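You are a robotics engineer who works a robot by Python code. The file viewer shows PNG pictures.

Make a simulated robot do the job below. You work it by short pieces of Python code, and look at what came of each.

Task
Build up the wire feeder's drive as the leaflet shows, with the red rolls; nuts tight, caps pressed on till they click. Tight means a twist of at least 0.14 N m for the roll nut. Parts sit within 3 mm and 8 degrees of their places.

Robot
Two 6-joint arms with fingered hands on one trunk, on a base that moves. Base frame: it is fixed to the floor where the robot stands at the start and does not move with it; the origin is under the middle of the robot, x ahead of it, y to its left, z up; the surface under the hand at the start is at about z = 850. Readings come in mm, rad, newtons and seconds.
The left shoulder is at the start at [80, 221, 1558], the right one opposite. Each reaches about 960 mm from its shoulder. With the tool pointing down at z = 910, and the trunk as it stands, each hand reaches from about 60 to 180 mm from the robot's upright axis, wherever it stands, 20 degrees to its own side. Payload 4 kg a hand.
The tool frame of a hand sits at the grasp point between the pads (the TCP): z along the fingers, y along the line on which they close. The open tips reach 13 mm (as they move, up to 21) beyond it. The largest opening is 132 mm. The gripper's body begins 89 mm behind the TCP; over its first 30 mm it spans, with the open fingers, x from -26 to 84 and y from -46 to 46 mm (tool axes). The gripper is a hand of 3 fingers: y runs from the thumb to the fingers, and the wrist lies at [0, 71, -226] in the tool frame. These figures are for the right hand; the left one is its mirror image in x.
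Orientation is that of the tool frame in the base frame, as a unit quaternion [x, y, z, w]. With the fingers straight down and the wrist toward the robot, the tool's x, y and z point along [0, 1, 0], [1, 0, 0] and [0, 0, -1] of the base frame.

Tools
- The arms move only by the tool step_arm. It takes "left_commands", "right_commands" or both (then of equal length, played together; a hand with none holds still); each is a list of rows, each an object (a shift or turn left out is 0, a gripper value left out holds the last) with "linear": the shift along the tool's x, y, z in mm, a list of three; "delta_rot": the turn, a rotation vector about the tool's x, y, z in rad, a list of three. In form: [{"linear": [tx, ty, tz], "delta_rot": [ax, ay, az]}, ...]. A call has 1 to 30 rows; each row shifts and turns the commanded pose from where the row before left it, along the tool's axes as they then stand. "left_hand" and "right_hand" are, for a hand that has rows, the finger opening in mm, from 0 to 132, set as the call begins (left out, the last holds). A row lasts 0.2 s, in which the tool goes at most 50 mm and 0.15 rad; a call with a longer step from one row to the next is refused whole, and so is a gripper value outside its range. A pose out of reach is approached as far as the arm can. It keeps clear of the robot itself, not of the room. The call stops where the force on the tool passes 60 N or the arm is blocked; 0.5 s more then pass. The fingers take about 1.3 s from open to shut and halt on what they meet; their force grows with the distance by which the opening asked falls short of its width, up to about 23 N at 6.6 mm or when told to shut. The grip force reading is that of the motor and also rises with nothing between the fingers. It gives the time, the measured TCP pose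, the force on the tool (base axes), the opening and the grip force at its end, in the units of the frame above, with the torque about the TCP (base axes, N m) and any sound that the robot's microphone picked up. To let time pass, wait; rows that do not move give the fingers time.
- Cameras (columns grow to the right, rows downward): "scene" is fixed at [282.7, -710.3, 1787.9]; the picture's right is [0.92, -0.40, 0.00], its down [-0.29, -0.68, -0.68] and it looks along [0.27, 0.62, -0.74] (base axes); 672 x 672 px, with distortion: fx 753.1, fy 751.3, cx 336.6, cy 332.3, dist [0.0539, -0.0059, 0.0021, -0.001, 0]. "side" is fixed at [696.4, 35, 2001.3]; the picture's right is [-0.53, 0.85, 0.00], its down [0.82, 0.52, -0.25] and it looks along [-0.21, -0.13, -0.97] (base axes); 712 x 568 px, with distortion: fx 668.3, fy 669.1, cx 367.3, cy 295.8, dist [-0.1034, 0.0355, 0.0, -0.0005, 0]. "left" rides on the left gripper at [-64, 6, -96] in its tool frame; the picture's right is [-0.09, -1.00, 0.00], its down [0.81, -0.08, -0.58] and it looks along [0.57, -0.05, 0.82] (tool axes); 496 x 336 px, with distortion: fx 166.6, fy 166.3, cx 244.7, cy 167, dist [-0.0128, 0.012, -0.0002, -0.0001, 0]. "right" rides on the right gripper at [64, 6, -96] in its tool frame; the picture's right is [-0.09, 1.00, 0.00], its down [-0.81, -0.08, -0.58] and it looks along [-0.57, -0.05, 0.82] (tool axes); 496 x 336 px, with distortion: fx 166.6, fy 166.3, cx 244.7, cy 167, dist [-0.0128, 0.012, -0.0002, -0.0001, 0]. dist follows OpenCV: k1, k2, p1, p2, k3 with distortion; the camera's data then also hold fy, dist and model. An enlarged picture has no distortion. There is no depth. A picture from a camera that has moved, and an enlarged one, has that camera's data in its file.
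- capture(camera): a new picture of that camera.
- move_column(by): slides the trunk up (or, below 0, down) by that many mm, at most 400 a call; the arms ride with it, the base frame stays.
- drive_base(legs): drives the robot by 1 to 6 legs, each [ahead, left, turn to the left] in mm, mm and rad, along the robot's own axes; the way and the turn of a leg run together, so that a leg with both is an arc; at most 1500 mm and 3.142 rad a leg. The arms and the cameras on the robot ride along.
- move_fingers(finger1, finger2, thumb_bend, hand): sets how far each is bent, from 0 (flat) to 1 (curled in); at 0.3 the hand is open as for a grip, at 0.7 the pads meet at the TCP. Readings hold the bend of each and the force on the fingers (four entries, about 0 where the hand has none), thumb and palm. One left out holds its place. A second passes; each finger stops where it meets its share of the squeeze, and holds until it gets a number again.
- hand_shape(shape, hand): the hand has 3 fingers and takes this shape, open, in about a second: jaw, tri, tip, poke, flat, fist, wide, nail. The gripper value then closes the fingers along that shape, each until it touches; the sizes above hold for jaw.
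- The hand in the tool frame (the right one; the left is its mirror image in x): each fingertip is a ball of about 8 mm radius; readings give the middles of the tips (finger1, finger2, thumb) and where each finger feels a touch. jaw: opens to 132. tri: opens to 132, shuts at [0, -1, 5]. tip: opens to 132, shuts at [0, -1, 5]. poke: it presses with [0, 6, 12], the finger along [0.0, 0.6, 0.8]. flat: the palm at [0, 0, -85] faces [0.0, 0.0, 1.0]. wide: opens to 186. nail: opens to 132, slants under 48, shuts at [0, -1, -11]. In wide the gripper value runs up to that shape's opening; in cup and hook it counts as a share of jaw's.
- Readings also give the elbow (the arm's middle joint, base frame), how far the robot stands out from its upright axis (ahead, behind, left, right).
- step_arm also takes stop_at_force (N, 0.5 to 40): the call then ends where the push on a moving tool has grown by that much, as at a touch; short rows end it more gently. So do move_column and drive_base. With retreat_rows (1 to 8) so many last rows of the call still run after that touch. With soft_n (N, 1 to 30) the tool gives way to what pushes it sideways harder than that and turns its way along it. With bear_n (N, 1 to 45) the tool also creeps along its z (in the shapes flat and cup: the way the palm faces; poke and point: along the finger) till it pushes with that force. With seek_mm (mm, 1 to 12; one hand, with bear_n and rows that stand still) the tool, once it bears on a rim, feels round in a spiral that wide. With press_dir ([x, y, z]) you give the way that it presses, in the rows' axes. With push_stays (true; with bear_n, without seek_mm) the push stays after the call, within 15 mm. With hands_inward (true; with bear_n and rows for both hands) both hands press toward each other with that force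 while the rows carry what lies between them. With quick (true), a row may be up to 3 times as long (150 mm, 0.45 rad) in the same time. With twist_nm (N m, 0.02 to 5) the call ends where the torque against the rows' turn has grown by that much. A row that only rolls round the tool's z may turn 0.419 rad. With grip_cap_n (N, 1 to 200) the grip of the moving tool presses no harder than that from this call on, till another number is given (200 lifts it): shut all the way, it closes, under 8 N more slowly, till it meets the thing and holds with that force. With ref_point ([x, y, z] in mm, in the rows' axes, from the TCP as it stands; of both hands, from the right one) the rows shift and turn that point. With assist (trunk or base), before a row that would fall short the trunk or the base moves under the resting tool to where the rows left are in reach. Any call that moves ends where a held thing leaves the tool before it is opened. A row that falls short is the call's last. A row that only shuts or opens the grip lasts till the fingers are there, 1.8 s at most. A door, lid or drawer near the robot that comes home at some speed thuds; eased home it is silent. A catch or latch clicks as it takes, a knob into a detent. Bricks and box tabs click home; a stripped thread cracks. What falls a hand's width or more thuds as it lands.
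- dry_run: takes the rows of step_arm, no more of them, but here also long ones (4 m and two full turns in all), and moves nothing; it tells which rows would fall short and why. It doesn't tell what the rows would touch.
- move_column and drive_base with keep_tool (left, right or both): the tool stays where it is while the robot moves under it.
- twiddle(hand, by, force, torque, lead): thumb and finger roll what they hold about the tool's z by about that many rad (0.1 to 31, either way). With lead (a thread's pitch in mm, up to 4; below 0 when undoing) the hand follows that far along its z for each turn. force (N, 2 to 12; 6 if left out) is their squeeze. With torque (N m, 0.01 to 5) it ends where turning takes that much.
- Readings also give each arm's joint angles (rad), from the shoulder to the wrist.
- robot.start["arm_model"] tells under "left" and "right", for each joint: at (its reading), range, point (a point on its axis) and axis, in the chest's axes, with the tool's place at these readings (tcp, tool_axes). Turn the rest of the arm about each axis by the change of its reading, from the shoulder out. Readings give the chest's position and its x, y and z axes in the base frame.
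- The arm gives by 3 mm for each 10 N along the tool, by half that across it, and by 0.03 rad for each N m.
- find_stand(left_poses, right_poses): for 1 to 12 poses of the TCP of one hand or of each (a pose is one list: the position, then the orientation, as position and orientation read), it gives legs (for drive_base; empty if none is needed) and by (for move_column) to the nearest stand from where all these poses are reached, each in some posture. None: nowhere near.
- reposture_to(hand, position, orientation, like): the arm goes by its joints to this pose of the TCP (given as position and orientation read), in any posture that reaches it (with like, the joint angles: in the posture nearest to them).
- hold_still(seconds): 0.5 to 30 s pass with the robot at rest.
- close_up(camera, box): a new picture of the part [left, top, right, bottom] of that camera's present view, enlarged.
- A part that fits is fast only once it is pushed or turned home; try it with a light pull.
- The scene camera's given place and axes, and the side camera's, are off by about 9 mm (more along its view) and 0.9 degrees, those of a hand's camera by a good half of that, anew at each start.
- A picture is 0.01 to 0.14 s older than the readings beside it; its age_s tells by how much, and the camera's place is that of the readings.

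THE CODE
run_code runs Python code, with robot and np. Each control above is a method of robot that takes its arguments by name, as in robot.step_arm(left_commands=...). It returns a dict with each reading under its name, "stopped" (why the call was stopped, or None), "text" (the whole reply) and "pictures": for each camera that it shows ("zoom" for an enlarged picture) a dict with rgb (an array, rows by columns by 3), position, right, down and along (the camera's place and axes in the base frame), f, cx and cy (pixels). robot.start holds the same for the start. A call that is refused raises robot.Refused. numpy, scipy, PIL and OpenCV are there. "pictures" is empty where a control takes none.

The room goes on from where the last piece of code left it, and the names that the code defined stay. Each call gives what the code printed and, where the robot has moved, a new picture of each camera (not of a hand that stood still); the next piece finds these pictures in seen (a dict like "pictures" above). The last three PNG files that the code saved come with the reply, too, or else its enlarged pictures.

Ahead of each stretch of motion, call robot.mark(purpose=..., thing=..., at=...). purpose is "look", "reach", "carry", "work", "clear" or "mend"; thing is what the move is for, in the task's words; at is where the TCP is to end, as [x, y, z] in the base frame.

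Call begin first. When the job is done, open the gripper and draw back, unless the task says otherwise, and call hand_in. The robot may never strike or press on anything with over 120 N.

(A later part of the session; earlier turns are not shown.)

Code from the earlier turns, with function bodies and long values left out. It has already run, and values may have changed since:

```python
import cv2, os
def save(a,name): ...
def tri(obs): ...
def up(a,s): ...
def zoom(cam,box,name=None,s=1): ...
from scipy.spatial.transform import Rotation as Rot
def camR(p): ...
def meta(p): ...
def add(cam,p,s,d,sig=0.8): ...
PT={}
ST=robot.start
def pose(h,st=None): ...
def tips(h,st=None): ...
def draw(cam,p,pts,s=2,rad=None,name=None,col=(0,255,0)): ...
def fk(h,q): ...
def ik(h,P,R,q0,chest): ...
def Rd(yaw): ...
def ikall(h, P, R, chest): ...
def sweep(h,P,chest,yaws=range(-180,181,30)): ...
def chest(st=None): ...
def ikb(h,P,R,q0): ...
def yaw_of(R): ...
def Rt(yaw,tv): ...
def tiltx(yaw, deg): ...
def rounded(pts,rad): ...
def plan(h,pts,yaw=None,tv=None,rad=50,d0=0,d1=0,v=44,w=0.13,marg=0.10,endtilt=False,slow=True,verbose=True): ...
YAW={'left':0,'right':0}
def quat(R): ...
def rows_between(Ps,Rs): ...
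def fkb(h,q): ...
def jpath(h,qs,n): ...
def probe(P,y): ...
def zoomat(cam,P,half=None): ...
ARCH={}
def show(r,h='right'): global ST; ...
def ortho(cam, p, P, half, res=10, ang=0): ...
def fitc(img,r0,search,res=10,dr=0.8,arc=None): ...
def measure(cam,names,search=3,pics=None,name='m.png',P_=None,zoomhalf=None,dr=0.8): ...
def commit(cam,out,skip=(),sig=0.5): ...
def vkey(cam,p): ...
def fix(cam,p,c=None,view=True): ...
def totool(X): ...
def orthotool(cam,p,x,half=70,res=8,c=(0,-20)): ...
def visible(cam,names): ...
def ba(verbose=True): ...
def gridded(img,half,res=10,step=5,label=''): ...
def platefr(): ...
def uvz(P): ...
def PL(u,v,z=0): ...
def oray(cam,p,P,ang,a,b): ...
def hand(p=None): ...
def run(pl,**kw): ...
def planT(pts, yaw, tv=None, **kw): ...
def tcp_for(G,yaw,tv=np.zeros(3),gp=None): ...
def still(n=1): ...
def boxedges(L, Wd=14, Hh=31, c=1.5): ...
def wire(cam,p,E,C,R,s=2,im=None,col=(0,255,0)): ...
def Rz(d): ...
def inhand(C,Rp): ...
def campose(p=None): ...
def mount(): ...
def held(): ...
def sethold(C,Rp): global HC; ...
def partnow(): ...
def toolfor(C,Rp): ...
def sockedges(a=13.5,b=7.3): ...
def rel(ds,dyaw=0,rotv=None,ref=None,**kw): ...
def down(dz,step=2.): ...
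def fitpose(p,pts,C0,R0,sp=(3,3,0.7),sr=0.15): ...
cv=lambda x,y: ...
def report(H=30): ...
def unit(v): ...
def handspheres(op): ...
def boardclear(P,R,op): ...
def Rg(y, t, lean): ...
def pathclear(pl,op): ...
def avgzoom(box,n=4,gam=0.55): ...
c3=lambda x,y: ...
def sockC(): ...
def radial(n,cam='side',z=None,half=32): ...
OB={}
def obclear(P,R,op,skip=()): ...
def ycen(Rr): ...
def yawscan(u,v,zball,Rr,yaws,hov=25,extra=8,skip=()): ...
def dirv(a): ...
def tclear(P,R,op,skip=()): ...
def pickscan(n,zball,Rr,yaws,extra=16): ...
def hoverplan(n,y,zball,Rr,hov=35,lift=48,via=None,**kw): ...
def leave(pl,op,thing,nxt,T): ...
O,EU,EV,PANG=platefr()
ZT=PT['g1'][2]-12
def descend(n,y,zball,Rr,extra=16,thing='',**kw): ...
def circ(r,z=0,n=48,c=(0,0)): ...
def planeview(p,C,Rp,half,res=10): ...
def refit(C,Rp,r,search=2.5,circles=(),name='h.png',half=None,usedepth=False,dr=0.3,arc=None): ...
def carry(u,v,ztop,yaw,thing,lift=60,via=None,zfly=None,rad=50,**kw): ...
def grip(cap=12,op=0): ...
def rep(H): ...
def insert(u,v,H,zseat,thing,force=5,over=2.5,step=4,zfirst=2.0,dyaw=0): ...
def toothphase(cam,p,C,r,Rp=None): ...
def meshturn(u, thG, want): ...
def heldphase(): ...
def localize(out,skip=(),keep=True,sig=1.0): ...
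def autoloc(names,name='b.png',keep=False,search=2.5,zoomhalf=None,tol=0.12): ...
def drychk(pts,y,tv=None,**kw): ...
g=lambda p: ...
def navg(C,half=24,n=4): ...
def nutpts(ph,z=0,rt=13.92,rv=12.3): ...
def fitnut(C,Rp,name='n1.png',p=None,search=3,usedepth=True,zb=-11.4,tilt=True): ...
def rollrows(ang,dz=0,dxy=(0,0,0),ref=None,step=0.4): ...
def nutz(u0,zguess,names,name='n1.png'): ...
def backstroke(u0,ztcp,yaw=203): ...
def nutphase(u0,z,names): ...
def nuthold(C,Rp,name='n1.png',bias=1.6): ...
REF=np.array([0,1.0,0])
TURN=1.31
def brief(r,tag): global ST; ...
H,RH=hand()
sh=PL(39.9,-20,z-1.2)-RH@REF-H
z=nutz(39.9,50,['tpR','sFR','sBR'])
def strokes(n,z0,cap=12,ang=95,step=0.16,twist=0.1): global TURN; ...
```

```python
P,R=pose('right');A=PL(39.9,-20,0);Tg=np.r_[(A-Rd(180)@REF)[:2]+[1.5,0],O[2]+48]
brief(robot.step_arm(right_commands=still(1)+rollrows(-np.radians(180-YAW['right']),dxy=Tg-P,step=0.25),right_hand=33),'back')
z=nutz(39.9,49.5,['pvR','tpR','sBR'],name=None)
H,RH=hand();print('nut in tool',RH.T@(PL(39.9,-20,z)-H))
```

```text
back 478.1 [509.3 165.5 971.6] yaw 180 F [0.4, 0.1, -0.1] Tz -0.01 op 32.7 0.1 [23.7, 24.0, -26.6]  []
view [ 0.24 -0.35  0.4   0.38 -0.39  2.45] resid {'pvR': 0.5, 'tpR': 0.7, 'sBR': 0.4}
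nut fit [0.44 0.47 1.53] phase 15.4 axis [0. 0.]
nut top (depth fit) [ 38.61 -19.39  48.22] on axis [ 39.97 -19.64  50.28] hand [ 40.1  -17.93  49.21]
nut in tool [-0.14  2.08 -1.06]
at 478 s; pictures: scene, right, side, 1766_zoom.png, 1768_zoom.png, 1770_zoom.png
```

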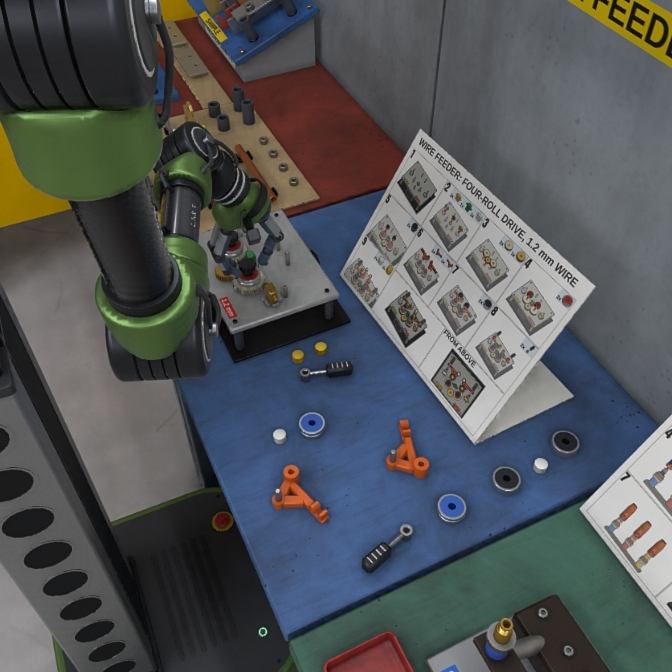

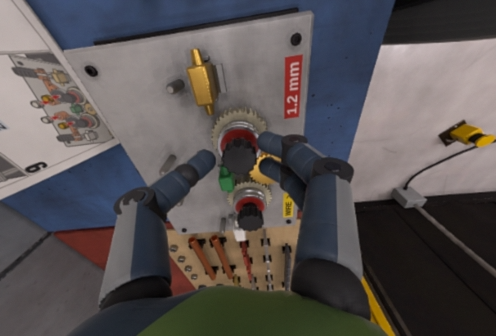

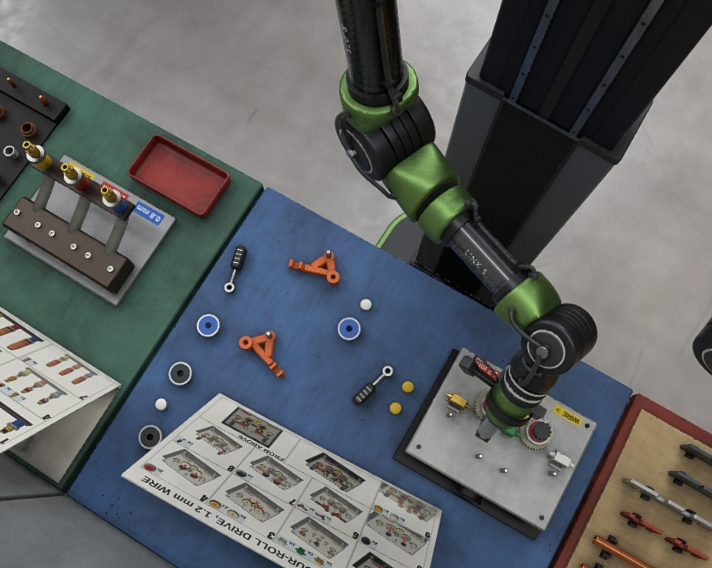

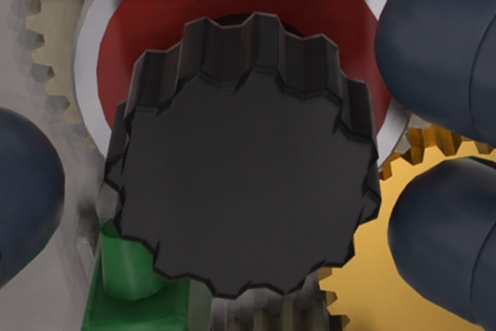

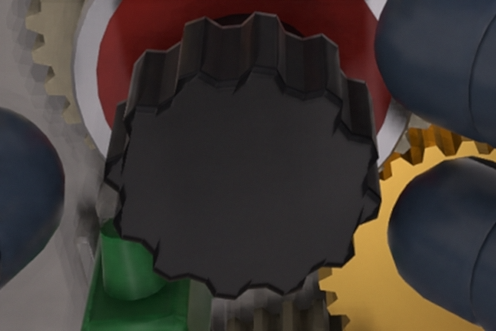

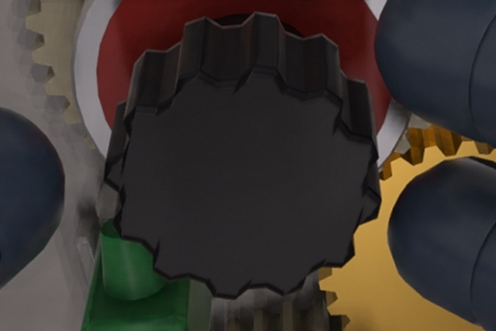

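```python
grip(20)
r=show(robot.step_arm(right_commands=rollrows(0.85,ref=np.array([-0.1,2.0,0]),step=0.045),twist_nm=0.2))
z=nutz(39.9,49.5,['pvR','tpR','sBR'])
```

```text
t 479.9 stopped: None | P [509.4 165.4 971.3] yaw 180.0 tilt [0.57 0.41 0.  ] | F [-0.2, -0.1, 0.1] T [0.01, 0.01, -0.04] | open 20.5 grip 13.9
   tips [[12.2, 16.8, 5.6], [-12.6, 18.7, 4.5], [0.0, -18.1, 2.9]] ff [5.8, 6.1, 0.0, 0.0, 13.0, 0.1] q [-1.225, 0.065, 0.0, 1.571, -0.653, -1.395, -1.876]
   >> right_touch: [[9.2, 11.7, 4.6], [-6.9, 12.8, 5.1], [0.2, -10.5, 3.5]] | right joints allow a turn about the tool's z of: [1.047, -0.873]
t 480.1 stopped: None | P [509.4 165.4 971.3] yaw 180.0 tilt [0.57 0.41 0.  ] | F [1.0, -1.0, 0.4] T [0.01, 0.04, -0.01] | open 20.5 grip 14.4
   tips [[12.2, 16.8, 5.6], [-12.6, 18.7, 4.5], [0.0, -18.1, 2.9]] ff [5.8, 6.2, 0.1, 0.1, 13.1, 0.1] q [-1.225, 0.066, 0.0, 1.569, -0.654, -1.395, -1.876]
   >> right_touch: [[9.0, 11.6, 5.6], [-7.7, 12.5, 5.3], [0.3, -10.6, 3.3]] | right joints allow a turn about the tool's z of: [1.047, -0.873]
t 480.4 stopped: None | P [509.4 165.5 971.3] yaw 180.0 tilt [0.57 0.41 0.  ] | F [1.1, -2.5, -0.6] T [-0.01, 0.03, 0.02] | open 20.5 grip 14.4
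   tips [[12.2, 16.8, 5.6], [-12.6, 18.7, 4.5], [0.0, -18.1, 2.9]] ff [5.7, 6.1, 0.0, 0.0, 13.3, 0.0] q [-1.225, 0.066, 0.0, 1.569, -0.654, -1.395, -1.876]
   >> right_touch: [[9.1, 11.6, 4.8], [-8.2, 12.2, 5.3], [-0.5, -11.1, 3.5]] | right joints allow a turn about the tool's z of: [1.047, -0.873]
t 483.4 stopped: stopped in row 7 (right hand): the torque grew by the amount asked; the commanded pose is now the measured one | P [508.9 165.5 970.6] yaw 164.7 tilt [0.34 0.69 0.  ] | F [2.0, -2.4, -0.8] T [0.0, 0.01, 0.14] | open 19.5 grip 20.1
   tips [[11.8, 16.7, 4.2], [-11.8, 16.7, 5.1], [0.0, -18.1, 2.9]] ff [10.5, 8.2, 0.0, 0.1, 18.5, 0.1] q [-1.232, 0.117, 0.0, 1.51, -0.684, -1.564, -1.658]
   >> right_touch: [[7.8, 12.5, 4.0], [-8.8, 12.8, 5.7], [-0.4, -12.1, 3.5]] | right joints allow a turn about the tool's z of: [0.698, -1.222] | stopped in row 7 (right hand): the torque grew by the amount asked; the commanded pose is now the measured one
skipped ['pvR']
view [ 0.14  0.4   0.09 -0.01 -0.33  0.84] resid {'tpR': 0.8, 'sBR': 0.8}
nut fit [0.41 0.31 1.9 ] phase 6.1 axis [0. 0.]
nut top (depth fit) [ 38.66 -19.14  47.91] on axis [ 40.01 -19.78  50.16] hand [ 40.67 -18.3   48.74]
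at 483 s; pictures: scene, right, side, n1.png
```

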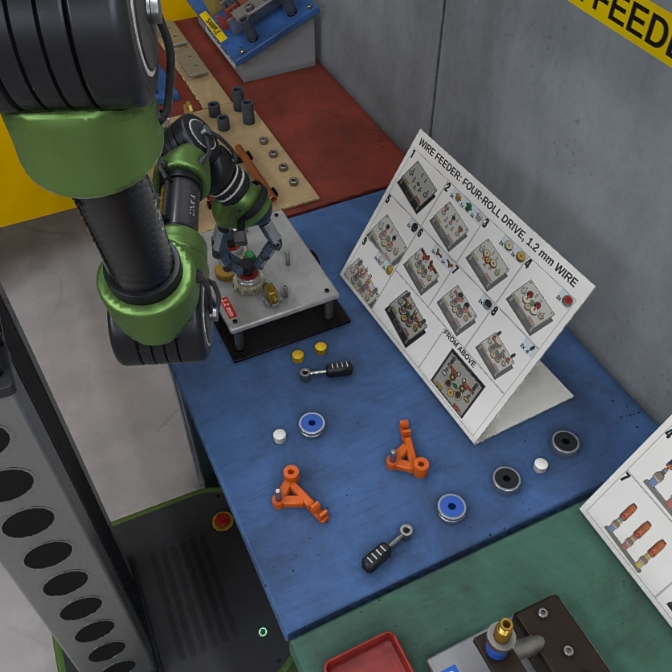

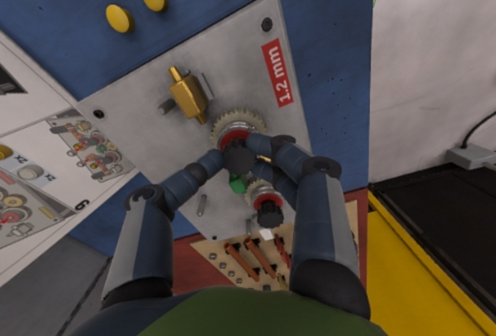

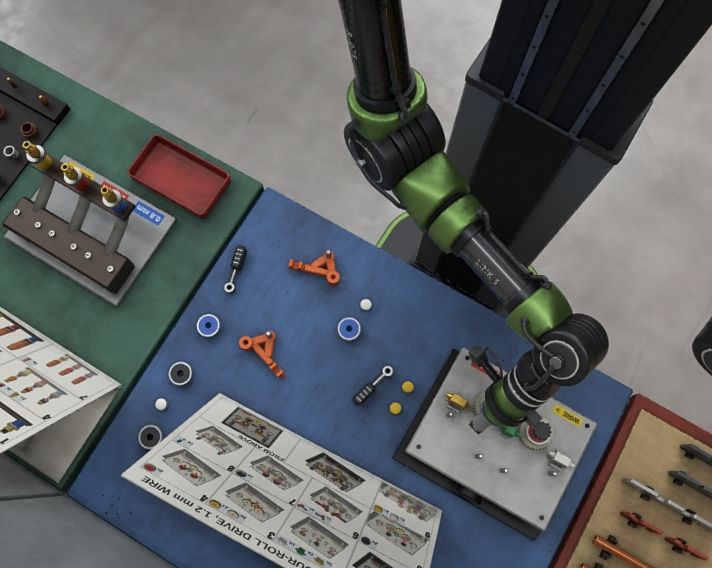

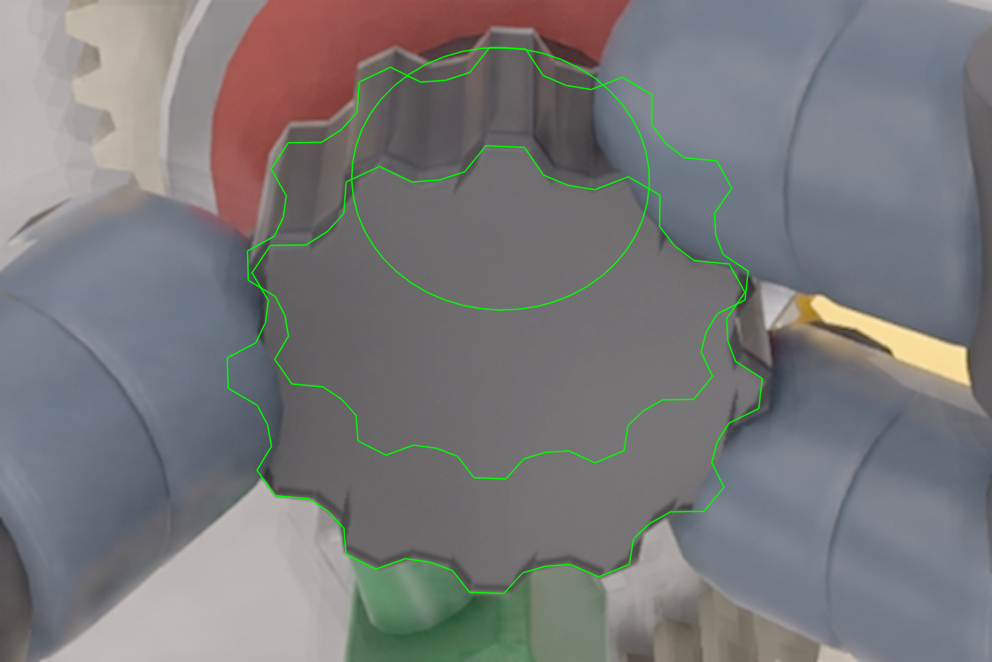

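```python
r=show(robot.step_arm(right_commands=rollrows(0.09,ref=np.array([-0.1,1.6,0]),step=0.03)+still(1),twist_nm=0.13))
z=nutz(39.9,49.5,['tpR','sBR'],name=None)
print([robot.capture(camera='right').get('right_ft_torque') for _ in range(4)])
```

```text
t 484.7 stopped: None | P [508.8 165.3 970.6] yaw 159.8 tilt [0.27 0.61 0.  ] | F [1.6, -1.6, 0.4] T [0.0, -0.02, 0.24] | open 19.5 grip 19.9
   tips [[11.8, 16.7, 4.2], [-11.8, 16.7, 5.1], [0.0, -18.1, 2.9]] ff [11.1, 8.1, 0.0, 0.1, 18.3, 0.0] q [-1.234, 0.134, 0.0, 1.487, -0.688, -1.618, -1.59]
   >> right_touch: [[7.9, 11.7, 3.8], [-9.2, 12.3, 5.8], [-1.2, -11.8, 4.6]] | right joints allow a turn about the tool's z of: [0.698, -1.222]
view [0.38 0.14 0.46 0.07 0.4  0.85] resid {'tpR': 0.6, 'sBR': 0.7}
nut fit [ 0.19  0.01 -1.08] phase 2.6 axis [0. 0.]
nut top (depth fit) [ 40.41 -20.11  50.4 ] on axis [ 39.99 -19.85  49.65] hand [ 40.71 -18.36  48.62]
[None, None, None, None]
at 485 s; pictures: scene, right, side, 1804_zoom.png, 1806_zoom.png, 1808_zoom.png
```

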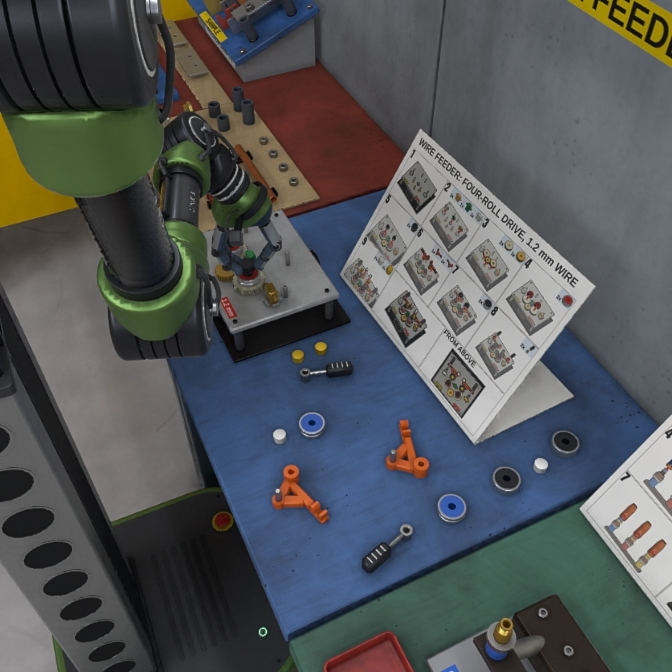

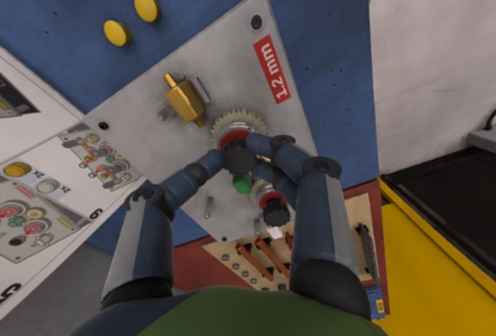

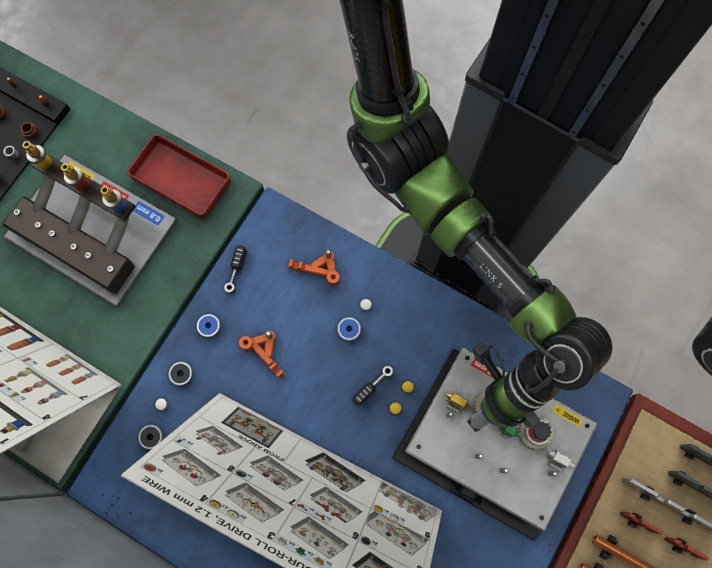

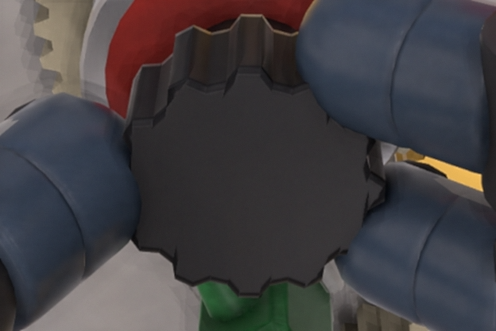

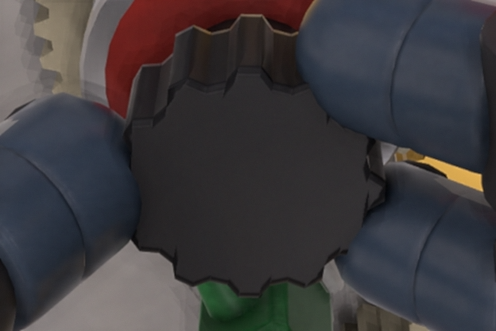

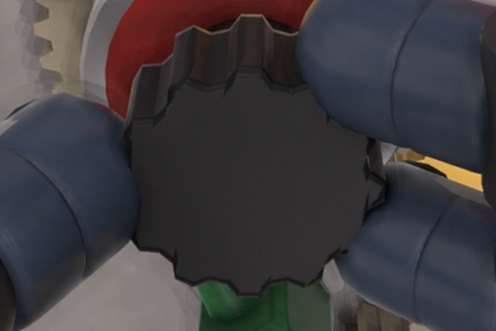

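```python
OB['nutR']=('c',40,-20,14,26.7,49.5)
for a in 'AB':
    d=PT['a%s_pin'%a]-PT['a%s_piv'%a];print(a,PT['a%s_piv'%a],PT['a%s_pin'%a],np.hypot(*d[:2]),np.degrees(np.arctan2(d[1],d[0])))
def armframe(a):
    # axes of the plate (u, v, z) as they ride on the arm lying on the table
    s=1 if a=='A' else -1;d=PT['a%s_pin'%a]-PT['a%s_piv'%a]
    az=np.degrees(np.arctan2(d[1],d[0]))-np.degrees(np.arctan2(-38,s*18));return np.r_[PT['a%s_piv'%a][:2],ZT],Rz(az)
def flat(cam,p,C,R,z,box,res=8):
    q=fix(cam,p);xs=np.arange(box[0],box[1],1/res);ys=np.arange(box[3],box[2],-1/res);X,Y=np.meshgrid(xs,ys)
    W=C+X[...,None]*R[:,0]+Y[...,None]*R[:,1]+z*R[:,2];D=W-q['position'];zz=D@q['along']
    u=q['f']*(D@q['right'])/zz+q['cx'];v=q['f']*(D@q['down'])/zz+q['cy']
    im=cv2.remap(p['rgb'],u.astype(np.float32),v.astype(np.float32),cv2.INTER_CUBIC).copy()
    ov=im.copy()
    for x in range(int(np.ceil(box[0]/10))*10,int(box[1]),10):
        c=int((x-box[0])*res);cv2.line(ov,(c,0),(c,im.shape[0]),(0,255,0),1);cv2.putText(im,str(x),(c+2,12),0,0.4,(255,255,0),1)
    for y in range(int(np.ceil(box[2]/10))*10,int(box[3]),10):
        c=int((box[3]-y)*res);cv2.line(ov,(0,c),(im.shape[1],c),(0,255,0),1);cv2.putText(im,str(y),(2,c-2),0,0.4,(255,255,0),1)
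    return cv2.addWeighted(im,0.7,ov,0.3,0)
C,R=armframe('A');box=(-15,92,-54,15)
ps=zoomat('side',C+R@[38,-18,10],65)
save(np.vstack([np.hstack([flat('right',ARCH[('right','aA_fromnut1')],C,R,z,box),flat('side',ps,C,R,z,box)]) for z in (11,21.7)]),'a.png')
pc=zoomat('scene',C+R@[38,-18,10],60);save(pc['rgb'],'b.png');ARCH[('scene','aA')]=pc;ARCH[('side','aA')]=ps
C,R=armframe('B');pc=zoomat('scene',C+R@[-38,-18,10],60);save(pc['rgb'],'c.png');ARCH[('scene','aB')]=pc;ARCH[('side','aB')]=zoomat('side',C+R@[-38,-18,10],65)
```

```text
A [ 447.96 -172.59  873.18] [ 417.66 -201.54  887.81] 41.904599393927406 -136.310425955731
B [ 624.56 -235.83  873.2 ] [ 592.34 -208.76  887.81] 42.081950914236415 139.9589773907587
at 485 s; pictures: a.png, b.png, c.png
```

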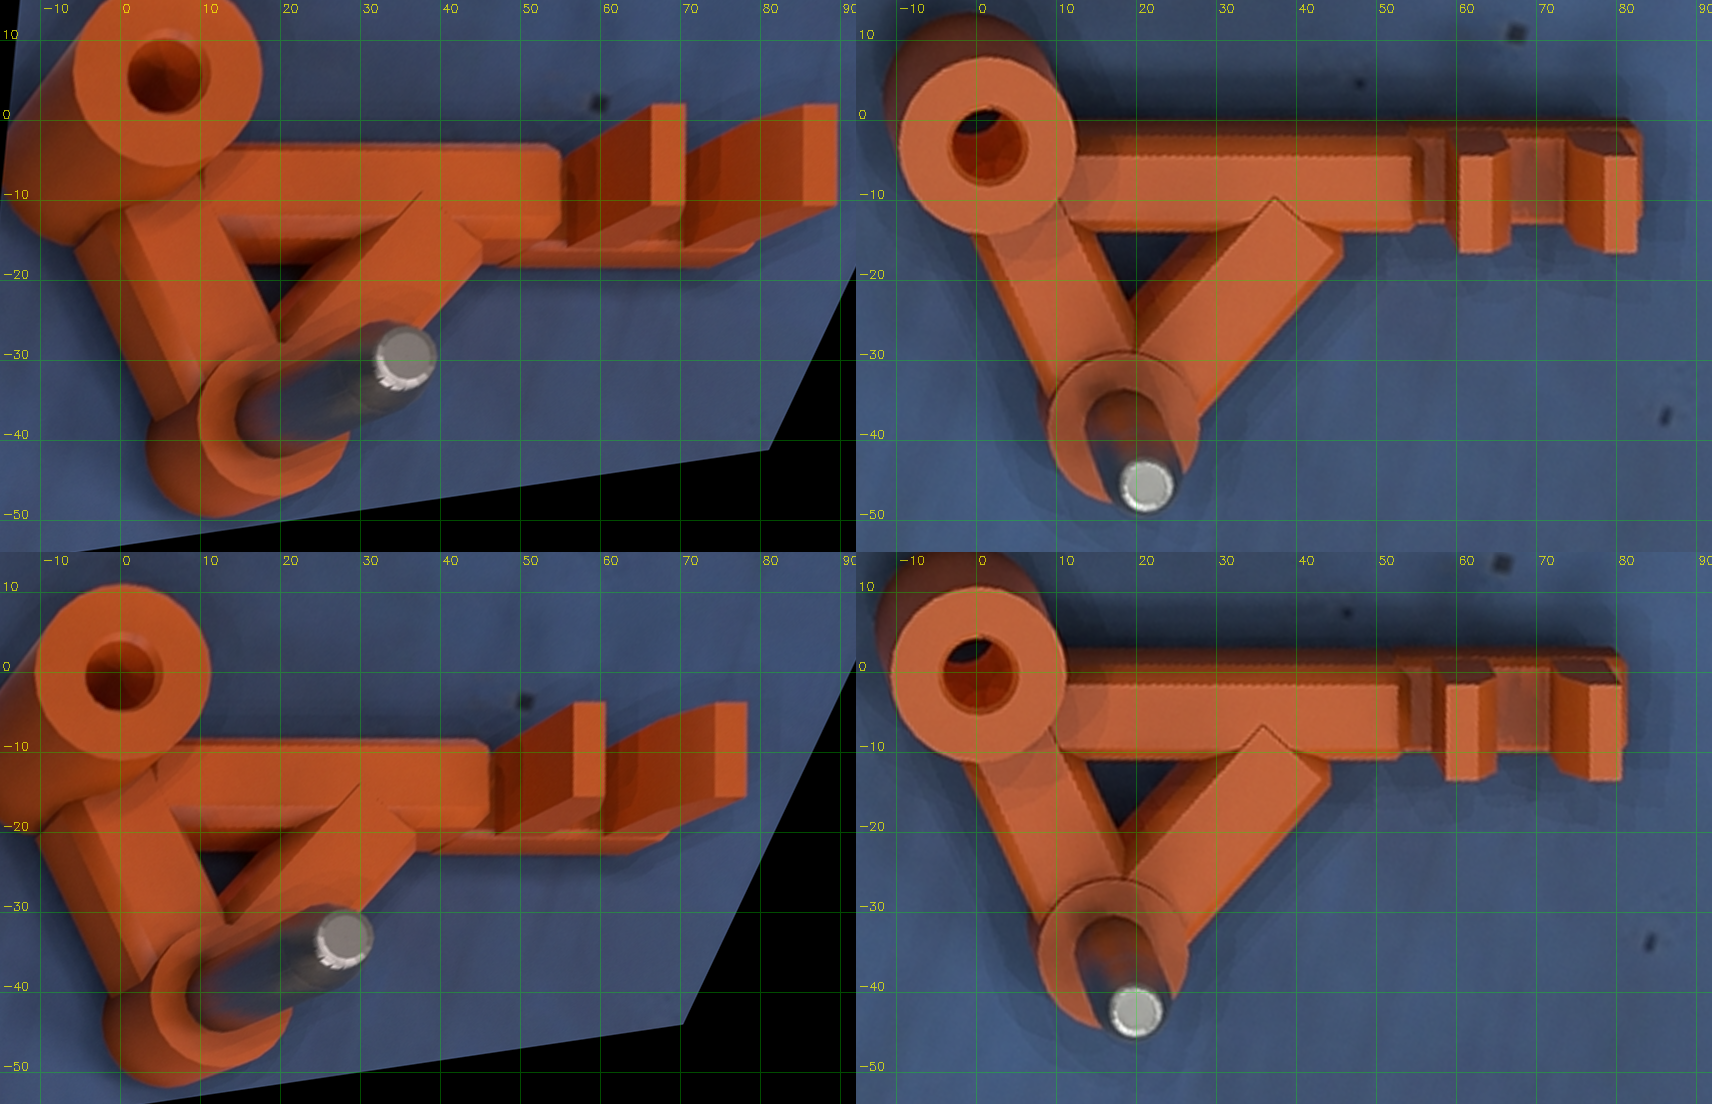

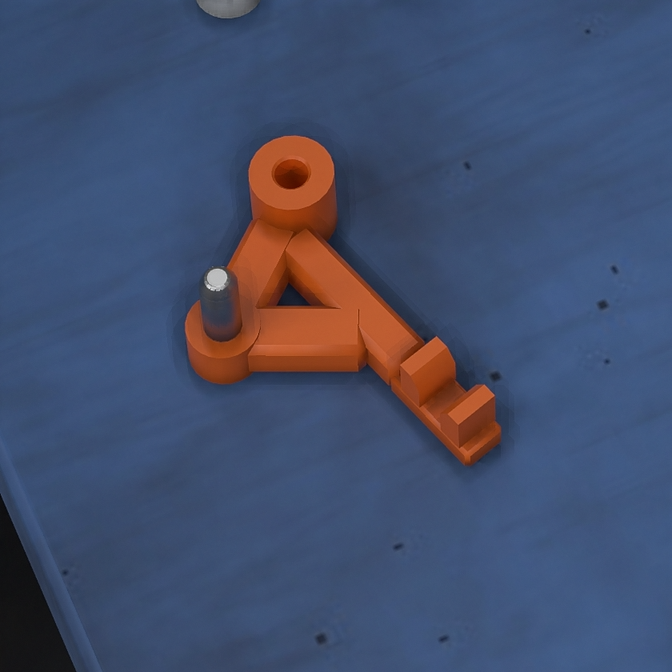

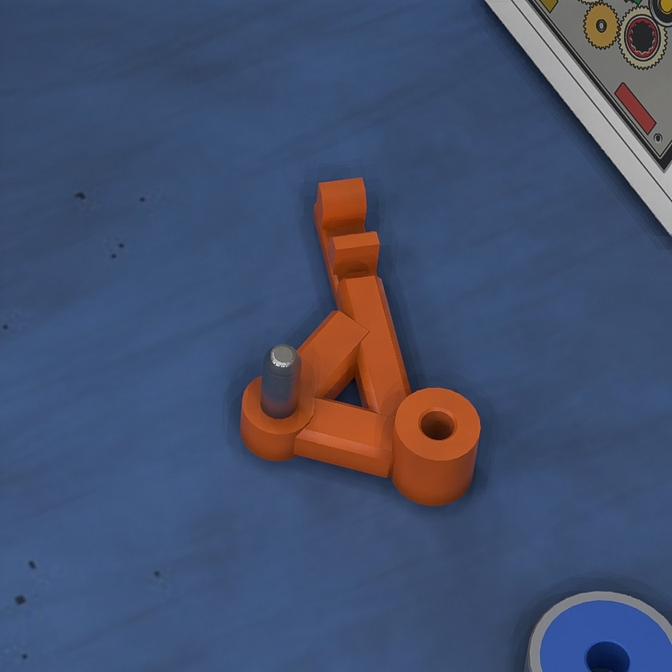

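```python
def armobs(s,u0=0,v0=0,pre=''):
    def bx(p,q,w,h):
        p=np.array([s*p[0]+u0,p[1]+v0]);q=np.array([s*q[0]+u0,q[1]+v0]);d=q-p;c=(p+q)/2
        return ('b',c[0],c[1],np.linalg.norm(d)/2,w/2,0,h,np.degrees(np.arctan2(d[1],d[0])))
    return {pre+'boss':('c',u0,v0,11,0,21.4),pre+'bar':bx((6,-8),(54,-8),12,10),pre+'l1':bx((3,-8),(18,-38),12,10),pre+'l2':bx((18,-38),(41,-12),12,10),
            pre+'pb':('c',u0+s*18,v0-38,9.4,0,12),pre+'pin':('c',u0+s*18,v0-38,4.7,0,36),pre+'f1':bx((57,-8),(65,-8),12,20),pre+'f2':bx((73,-8),(81,-8),12,20)}
def withOB(ob,f):
    global OB
    old=OB;OB=ob
    try: return f()
    finally: OB=old
op,yc=ycen(11);print(op,yc)
for s,nm,a in ((1,'R','A'),(-1,'L','B')):
    C,RA=armframe(a);azA=np.degrees(np.arctan2(RA[1,0],RA[0,0]));dy=azA-(PANG-90);print(nm,'table yaw = plate yaw +',round(dy,1))
    own=armobs(s,s*21.9,58.1);own.pop('boss');oth=armobs(-s,-s*21.9,58.1,'o_')
    base={k:v for k,v in OB.items() if k!='pv'+nm}
    for y in range(-130,231,10):
        R=Rd(y);P=PL(s*21.9,58.1,16)-R@[0,yc,4.5]
        c1=withOB(own,lambda:min(obclear(P,R,o) for o in (op,op+12)))
        if c1[0]<-0.5: continue
        c2=withOB(base,lambda:min(obclear(P+[0,0,h],R,o) for o in (op,op+10) for h in (0,10,20)))
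        c3=withOB(oth,lambda:min(obclear(P+[0,0,h],R,o) for o in (op,op+10) for h in (0,10,20)))
        b=[ikall('right',P+[0,0,h],R,chest()[0]) for h in (0,40)]
        Rt_=Rd(y+dy);Pt=np.r_[C[:2],ZT+16]-Rt_@[0,yc,4.5];bt=ikall('right',Pt+[0,0,20],Rt_,chest()[0])
        print('  ',y,'own',c1,'plate',c2,'other',c3,[None if k is None else (round(float(k[1]),2),k[2]) for k in b],'| table',tclear(Pt,Rt_,op+14,('a'+a,)),None if bt is None else (round(float(bt[1]),2),bt[2]))
```

```text
17.24001466274872 1.7299926686256413
R table yaw = plate yaw + 16.3
   -30 own (1.1, 'bar') plate (9.6, 'gdC') other (17.6, 'o_boss') [(0.39, 5), (0.29, 5)] | table (45.5, 'blue1') (-0.01, 5)
   -20 own (1.4, 'l1') plate (6.8, 'gdC') other (21.1, 'o_boss') [(0.31, 5), (0.2, 5)] | table (40.0, 'blue1') (-0.04, 5)
   -10 own (-0.3, 'l1') plate (5.7, 'gdC') other (19.2, 'o_boss') [(0.23, 5), (0.12, 5)] | table (35.5, 'blue1') (-0.06, 5)
   110 own (1.7, 'bar') plate (-6.1, 'pvL') other (-3.6, 'o_boss') [(0.17, 5), (0.05, 5)] | table (27.9, 'wc1') (0.58, 5)
   120 own (0.6, 'l1') plate (-4.0, 'pvL') other (-3.5, 'o_boss') [(0.23, 5), (0.12, 5)] | table (32.8, 'wc1') (0.55, 1)
L table yaw = plate yaw + -16.7
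   -120 own (-0.1, 'l1') plate (-2.0, 'pvR') other (-3.2, 'o_boss') [(-0.07, 6), (-0.08, 6)] | table (23.1, 'blue2') (0.92, 1)
   -110 own (1.7, 'l1') plate (-5.9, 'pvR') other (-3.7, 'o_boss') [(0.2, 6), (0.17, 6)] | table (19.2, 'blue2') (0.81, 5)
   -100 own (0.3, 'bar') plate (-4.4, 'pvR') other (-3.1, 'o_boss') [(0.45, 6), (0.4, 6)] | table (15.9, 'blue2') (0.69, 5)
   20 own (0.7, 'l1') plate (5.9, 'gdC') other (21.2, 'o_boss') [(0.29, 5), (0.05, 5)] | table (35.4, 'blue2') (-0.09, 5)
   30 own (2.1, 'bar') plate (8.4, 'gdC') other (19.1, 'o_boss') [None, (0.02, 5)] | table (39.7, 'blue2') (-0.07, 5)
   40 own (-0.4, 'bar') plate (11.9, 'gdC') other (15.0, 'o_boss') [None, (0.0, 5)] | table (43.0, 'blue2') (-0.04, 5)
at 485 s; pictures: none, as the robot has not moved
```

```python
for s,nm,a in ((1,'R','A'),(-1,'L','B')):
    C,RA=armframe(a);azA=np.degrees(np.arctan2(RA[1,0],RA[0,0]));dy=azA-(PANG-90);print(nm,'table yaw = plate yaw +',round(dy,1))
    own=armobs(s,s*21.9,58.1);own.pop('boss');oth=armobs(-s,-s*21.9,58.1,'o_')
    base={k:v for k,v in OB.items() if k!='pv'+nm}
    for y in list(range(-100,-19,10))+list(range(110,236,8)):
        R=Rd(y);P=PL(s*21.9,58.1,18)-R@[0,yc,4.5]
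        c1=withOB(own,lambda:min(obclear(P,R,o) for o in (op,op+10)))
        c2=withOB(base,lambda:min(obclear(P+[0,0,h],R,o) for o in (op,op+8) for h in (0,10,20)))
        c3=withOB(oth,lambda:min(obclear(P+[0,0,h],R,o) for o in (op,op+8) for h in (0,10,20)))
        b=[ikall('right',P+[0,0,h],R,chest()[0]) for h in (0,40)]
        Rt_=Rd(y+dy);Pt=np.r_[C[:2],ZT+18]-Rt_@[0,yc,4.5];bt=ikall('right',Pt+[0,0,20],Rt_,chest()[0])
        print('  ',y,'own',c1,'plate',c2,'other',c3,[None if k is None else (round(float(k[1]),2),k[2]) for k in b],'| table',tclear(Pt,Rt_,op+14,('a'+a,)),None if bt is None else (round(float(bt[1]),2),bt[2]))
```

```text
R table yaw = plate yaw + 16.3
   -100 own (-0.9, 'l1') plate (-0.7, 'pvL') other (-1.4, 'o_boss') [(0.51, 6), (0.45, 6)] | table (25.9, 'wc1') (0.47, 5)
   -90 own (-0.9, 'bar') plate (-3.3, 'pvL') other (-2.7, 'o_boss') [(0.72, 6), (0.66, 6)] | table (29.1, 'wc1') (0.37, 5)
   -80 own (-0.9, 'bar') plate (-2.2, 'pvL') other (-2.1, 'o_boss') [(0.89, 5), (0.79, 5)] | table (33.6, 'wc1') (0.28, 5)
   -70 own (-0.9, 'bar') plate (2.0, 'pvL') other (0.3, 'o_boss') [(0.79, 5), (0.69, 5)] | table (38.8, 'wc1') (0.2, 5)
   -60 own (-0.9, 'bar') plate (7.8, 'pvL') other (4.0, 'o_boss') [(0.68, 5), (0.59, 5)] | table (43.7, 'wc1') (0.13, 5)
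   -50 own (-0.8, 'bar') plate (13.9, 'pvL') other (8.5, 'o_boss') [(0.58, 5), (0.48, 5)] | table (48.2, 'wc1') (0.07, 5)
   -40 own (0.4, 'bar') plate (14.6, 'gdC') other (13.2, 'o_boss') [(0.48, 5), (0.38, 5)] | table (50.0, 'blue1') (0.02, 5)
   -30 own (2.4, 'bar') plate (10.9, 'gdC') other (17.5, 'o_boss') [(0.39, 5), (0.29, 5)] | table (46.0, 'blue1') (-0.02, 5)
   -20 own (2.8, 'l1') plate (8.1, 'gdC') other (21.1, 'o_boss') [(0.3, 5), (0.2, 5)] | table (40.8, 'blue1') (-0.05, 5)
   110 own (3.1, 'bar') plate (-4.6, 'pvL') other (-1.5, 'o_boss') [(0.16, 5), (0.04, 5)] | table (29.0, 'wc1') (0.57, 5)
   118 own (2.3, 'l1') plate (-3.7, 'pvL') other (-2.0, 'o_boss') [(0.21, 5), (0.1, 5)] | table (32.6, 'wc1') (0.56, 1)
   126 own (1.1, 'l1') plate (-0.4, 'pvL') other (-1.5, 'o_boss') [(0.27, 5), (0.16, 5)] | table (35.5, 'wc1') (0.53, 1)
   134 own (-0.0, 'l1') plate (4.1, 'pvL') other (0.0, 'o_boss') [(0.34, 5), (0.23, 5)] | table (38.4, 'wc1') (0.51, 1)
   142 own (-0.8, 'l1') plate (8.1, 'gdC') other (2.5, 'o_boss') [(0.41, 5), (0.31, 5)] | table (41.3, 'wc1') (0.49, 1)
   150 own (-0.9, 'l1') plate (7.6, 'gdC') other (5.6, 'o_boss') [(0.48, 5), (0.39, 5)] | table (44.5, 'wc1') (0.47, 1)
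   158 own (-0.9, 'l1') plate (9.1, 'gdC') other (8.4, 'o_boss') [(0.56, 5), (0.47, 5)] | table (47.8, 'wc1') (0.45, 1)
   166 own (-0.9, 'l1') plate (11.9, 'nzC') other (10.6, 'o_boss') [(0.64, 5), (0.55, 5)] | table (47.9, 'blue1') (0.44, 1)
   174 own (-3.3, 'pin') plate (10.0, 'gdC') other (12.9, 'o_boss') [(0.73, 5), (0.63, 5)] | table (43.4, 'blue1') (0.24, 6)
   182 own (-7.6, 'pin') plate (8.0, 'gdC') other (15.3, 'o_boss') [(0.79, 0), (0.71, 5)] | table (39.3, 'blue1') (-0.05, 6)
   190 own (-8.8, 'pin') plate (7.6, 'gdC') other (17.9, 'o_boss') [(0.8, 0), (0.79, 5)] | table (35.9, 'blue1') (0.4, 6)
   198 own (-5.6, 'pin') plate (9.2, 'gdC') other (20.5, 'o_boss') [(0.75, 6), (0.69, 6)] | table (33.4, 'blue1') (0.45, 1)
   206 own (-0.9, 'bar') plate (12.0, 'nzC') other (20.4, 'o_boss') [(0.58, 6), (0.53, 6)] | table (31.9, 'blue1') (0.46, 1)
   214 own (-4.1, 'pin') plate (14.1, 'nutR') other (17.5, 'o_boss') [(0.4, 6), (0.35, 6)] | table (31.5, 'blue1') (0.48, 1)
   222 own (-8.1, 'pin') plate (15.6, 'nutR') other (14.2, 'o_boss') [(0.2, 6), (0.17, 6)] | table (29.5, 'wc1') (0.5, 1)
   230 own (-8.5, 'pin') plate (16.3, 'pvL') other (10.3, 'o_boss') [(-0.01, 6), (-0.02, 6)] | table (26.7, 'wc1') (0.52, 1)
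L table yaw = plate yaw + -16.7
   -100 own (1.8, 'bar') plate (-3.1, 'pvR') other (-0.9, 'o_boss') [(0.45, 6), (0.4, 6)] | table (17.4, 'blue2') (0.68, 5)
   -90 own (0.3, 'bar') plate (1.7, 'pvR') other (1.6, 'o_boss') [(0.68, 6), (0.61, 6)] | table (15.7, 'blue2') (0.57, 5)
   -80 own (-0.1, 'bar') plate (-1.6, 'pvR') other (-0.2, 'o_boss') [(0.88, 6), (0.8, 6)] | table (15.7, 'blue2') (0.46, 5)
   -70 own (-0.1, 'bar') plate (-4.6, 'pvR') other (-1.5, 'o_boss') [(0.86, 5), (0.75, 5)] | table (17.1, 'blue2') (0.35, 5)
   -60 own (-0.1, 'bar') plate (-3.0, 'pvR') other (-2.0, 'o_boss') [(0.75, 5), (0.66, 5)] | table (16.7, 'blue2') (0.26, 5)
   -50 own (-0.1, 'bar') plate (1.9, 'pvR') other (-0.9, 'o_boss') [(0.66, 5), (0.56, 5)] | table (15.6, 'blue2') (0.17, 5)
   -40 own (-2.4, 'pin') plate (7.4, 'pvR') other (1.8, 'o_boss') [(0.56, 5), (0.46, 5)] | table (15.9, 'blue2') (0.1, 5)
   -30 own (-8.3, 'pin') plate (12.9, 'pvR') other (5.6, 'o_boss') [(0.47, 5), (0.36, 5)] | table (17.8, 'blue2') (0.03, 5)
   -20 own (-9.5, 'pin') plate (12.1, 'nutL') other (9.1, 'o_boss') [(0.4, 5), (0.28, 5)] | table (21.0, 'blue2') (-0.02, 5)
   110 own (-0.9, 'l1') plate (2.2, 'pvR') other (0.3, 'o_boss') [(0.26, 5), (0.1, 5)] | table (16.7, 'blue2') (0.49, 5)
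   118 own (-0.9, 'l1') plate (6.7, 'pvR') other (3.2, 'o_boss') [(0.29, 5), (0.15, 5)] | table (16.7, 'blue2') (0.58, 5)
   126 own (-4.9, 'pin') plate (11.6, 'pvR') other (6.6, 'o_boss') [(0.34, 5), (0.21, 5)] | table (17.7, 'blue2') (0.67, 5)
   134 own (-8.5, 'pin') plate (16.3, 'pvR') other (10.3, 'o_boss') [(0.39, 5), (0.27, 5)] | table (19.6, 'blue2') (0.77, 5)
   142 own (-8.1, 'pin') plate (15.6, 'nutL') other (14.2, 'o_boss') [(0.45, 5), (0.34, 5)] | table (22.3, 'blue2') (0.86, 5)
   150 own (-4.1, 'pin') plate (14.1, 'nutL') other (17.5, 'o_boss') [(0.51, 5), (0.41, 5)] | table (25.5, 'blue2') (0.91, 1)
   158 own (-0.9, 'bar') plate (12.0, 'nzC') other (20.4, 'o_boss') [(0.59, 5), (0.48, 5)] | table (29.1, 'blue2') (0.86, 6)
   166 own (-5.6, 'pin') plate (9.2, 'gdC') other (20.5, 'o_boss') [(0.66, 5), (0.56, 5)] | table (33.0, 'blue2') (0.68, 6)
   174 own (-8.8, 'pin') plate (7.6, 'gdC') other (17.9, 'o_boss') [(0.74, 0), (0.64, 5)] | table (36.7, 'blue2') (0.47, 6)
   182 own (-7.5, 'pin') plate (8.0, 'gdC') other (15.3, 'o_boss') [(0.75, 0), (0.72, 5)] | table (40.3, 'blue2') (0.24, 6)
   190 own (-3.3, 'pin') plate (10.0, 'gdC') other (12.9, 'o_boss') [(0.76, 0), (0.76, 0)] | table (43.2, 'blue2') (-0.02, 6)
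   198 own (-0.9, 'l1') plate (11.9, 'nzC') other (10.6, 'o_boss') [(0.77, 0), (0.75, 6)] | table (39.8, 'blue2') (0.01, 6)
   206 own (-0.9, 'l1') plate (9.1, 'gdC') other (8.4, 'o_boss') [(0.66, 6), (0.59, 6)] | table (36.4, 'blue2') (0.27, 6)
   214 own (-0.9, 'l1') plate (7.6, 'gdC') other (5.6, 'o_boss') [(0.48, 6), (0.42, 6)] | table (33.2, 'blue2') (0.5, 6)
   222 own (-0.8, 'l1') plate (8.1, 'gdC') other (2.5, 'o_boss') [(0.28, 6), (0.24, 6)] | table (30.1, 'blue2') (0.7, 6)
   230 own (-0.0, 'l1') plate (4.1, 'pvR') other (0.0, 'o_boss') [(0.07, 6), (0.05, 6)] | table (27.3, 'blue2') (0.88, 6)
at 485 s; pictures: none, as the robot has not moved
```

```python
def armobs(s,u0=0,v0=0,pre='',ang=0):
    Q=Rz(ang)[:2,:2];W=lambda p:Q@np.array([s*p[0],p[1]])+[u0,v0]
    def bx(p,q,w,h):
        p=W(p);q=W(q);d=q-p;c=(p+q)/2
        return ('b',c[0],c[1],np.linalg.norm(d)/2,w/2,0,h,np.degrees(np.arctan2(d[1],d[0])))
    pn=W((18,-38))
    return {pre+'boss':('c',u0,v0,11,0,21.4),pre+'bar':bx((6,-8),(54,-8),12,12),pre+'l1':bx((3,-8),(18,-38),12,12),pre+'l2':bx((18,-38),(41,-12),12,12),
            pre+'pb':('c',pn[0],pn[1],9.4,0,12.5),pre+'pin':('c',pn[0],pn[1],4.7,0,36),pre+'f1':bx((57,-8),(65,-8),12,20),pre+'f2':bx((73,-8),(81,-8),12,20)}
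def lean(y,a):
    # tool z leans toward tool +y by a degrees
    return Rd(y)@Rot.from_rotvec([-np.radians(a),0,0]).as_matrix()
print(lean(0,10)[:,2])
op,yc=ycen(11)
for s,nm,a,ys in ((1,'R','A',range(-42,-12,4)),(-1,'L','B',range(14,46,4))):
    C,RA=armframe(a);azA=np.degrees(np.arctan2(RA[1,0],RA[0,0]));dy=azA-(PANG-90)
    own=armobs(s,s*21.9,58.1);own.pop('boss');oth=armobs(-s,-s*21.9,58.1,'o_')
    base={k:v for k,v in OB.items() if k!='pv'+nm}
    for ln in (5,8):
      print(nm,'lean',ln)
      for y in ys:
        R=lean(y,ln);P=PL(s*21.9,58.1,15.5)-R@[0,yc,4.5]
        c1=withOB(own,lambda:min(obclear(P,R,o) for o in (op,op+12)))
        c2=withOB(base,lambda:min(obclear(P+[0,0,h],R,o) for o in (op,op+10) for h in (0,10,20)))
        c3=withOB(oth,lambda:min(obclear(P+[0,0,h],R,o) for o in (op,op+10) for h in (0,10,20)))
        b=[ikall('right',P+[0,0,h],R,chest()[0]) for h in (0,40)]
        Rt_=lean(y+dy,ln);Pt=np.r_[C[:2],ZT+15.5]-Rt_@[0,yc,4.5];bt=[ikall('right',Pt+[0,0,h],Rt_,chest()[0]) for h in (0,25)]
        f=lambda b:[None if k is None else round(float(k[1]),2) for k in b]
        print('  ',y,'own',c1,'plate',c2,'other',c3,f(b),'| table',f(bt))
```

```text
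[ 0.17  0.   -0.98]
R lean 5
   -42 own (-2.6, 'bar') plate (11.6, 'gdC') other (11.9, 'o_boss') [0.52, 0.42] | table [0.18, 0.12]
   -38 own (-1.7, 'bar') plate (9.8, 'gdC') other (14.0, 'o_boss') [0.49, 0.38] | table [0.17, 0.1]
   -34 own (-0.7, 'bar') plate (8.2, 'gdC') other (15.9, 'o_boss') [0.45, 0.35] | table [0.15, 0.08]
   -30 own (0.4, 'bar') plate (6.8, 'gdC') other (17.6, 'o_boss') [0.42, 0.31] | table [0.13, 0.07]
   -26 own (0.5, 'l1') plate (5.7, 'gdC') other (19.1, 'o_boss') [0.38, 0.28] | table [0.12, 0.05]
   -22 own (-0.2, 'l1') plate (4.7, 'gdC') other (20.4, 'o_boss') [0.35, 0.24] | table [0.11, 0.04]
   -18 own (-1.1, 'l1') plate (3.9, 'gdC') other (21.8, 'o_boss') [0.32, 0.21] | table [0.1, 0.03]
   -14 own (-2.0, 'l1') plate (3.3, 'gdC') other (20.5, 'o_boss') [0.29, 0.18] | table [0.09, 0.03]
R lean 8
   -42 own (-2.1, 'bar') plate (9.7, 'gdC') other (11.9, 'o_boss') [0.53, 0.43] | table [0.24, 0.18]
   -38 own (-1.2, 'bar') plate (7.7, 'gdC') other (14.0, 'o_boss') [0.5, 0.39] | table [0.22, 0.16]
   -34 own (-0.3, 'bar') plate (6.0, 'gdC') other (15.9, 'o_boss') [0.46, 0.36] | table [0.21, 0.14]
   -30 own (0.8, 'bar') plate (4.5, 'gdC') other (17.6, 'o_boss') [0.43, 0.32] | table [0.19, 0.13]
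   -26 own (0.3, 'l1') plate (3.2, 'gdC') other (19.1, 'o_boss') [0.4, 0.29] | table [0.18, 0.11]
   -22 own (-0.5, 'l1') plate (2.2, 'gdC') other (20.4, 'o_boss') [0.37, 0.26] | table [0.17, 0.1]
   -18 own (-1.4, 'l1') plate (1.3, 'gdC') other (21.8, 'o_boss') [0.34, 0.23] | table [0.16, 0.09]
   -14 own (-2.3, 'l1') plate (0.7, 'gdC') other (20.5, 'o_boss') [0.31, 0.2] | table [0.15, 0.08]
L lean 5
   14 own (-3.0, 'l1') plate (3.4, 'gdC') other (19.2, 'o_boss') [0.23, 0.08] | table [0.04, -0.04]
   18 own (-2.0, 'l1') plate (3.3, 'gdC') other (20.5, 'o_boss') [0.22, 0.06] | table [0.04, -0.04]
   22 own (-1.1, 'l1') plate (3.9, 'gdC') other (21.8, 'o_boss') [0.21, 0.04] | table [0.04, -0.04]
   26 own (-0.2, 'l1') plate (4.7, 'gdC') other (20.4, 'o_boss') [0.19, 0.03] | table [0.05, -0.03]
   30 own (0.5, 'l1') plate (5.7, 'gdC') other (19.1, 'o_boss') [0.19, 0.02] | table [0.05, -0.02]
   34 own (0.4, 'bar') plate (6.8, 'gdC') other (17.6, 'o_boss') [0.18, 0.0] | table [0.06, -0.01]
   38 own (-0.7, 'bar') plate (8.2, 'gdC') other (15.9, 'o_boss') [0.17, -0.01] | table [0.08, 0.0]
   42 own (-1.7, 'bar') plate (9.8, 'gdC') other (14.0, 'o_boss') [0.17, -0.01] | table [0.09, 0.02]
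L lean 8
   14 own (-3.3, 'l1') plate (0.7, 'gdC') other (19.2, 'o_boss') [0.24, 0.09] | table [0.08, 0.0]
   18 own (-2.3, 'l1') plate (0.7, 'gdC') other (20.5, 'o_boss') [0.22, 0.08] | table [0.08, 0.0]
   22 own (-1.4, 'l1') plate (1.3, 'gdC') other (21.8, 'o_boss') [0.2, 0.06] | table [0.08, 0.01]
   26 own (-0.5, 'l1') plate (2.2, 'gdC') other (20.4, 'o_boss') [0.19, 0.04] | table [0.09, 0.01]
   30 own (0.3, 'l1') plate (3.2, 'gdC') other (19.1, 'o_boss') [0.18, 0.03] | table [0.1, 0.02]
   34 own (0.8, 'bar') plate (4.5, 'gdC') other (17.6, 'o_boss') [0.17, 0.01] | table [0.11, 0.03]
   38 own (-0.3, 'bar') plate (6.0, 'gdC') other (15.8, 'o_boss') [0.16, 0.0] | table [0.12, 0.04]
   42 own (-1.2, 'bar') plate (7.7, 'gdC') other (14.0, 'o_boss') [0.15, -0.01] | table [0.13, 0.06]
at 485 s; pictures: none, as the robot has not moved
```

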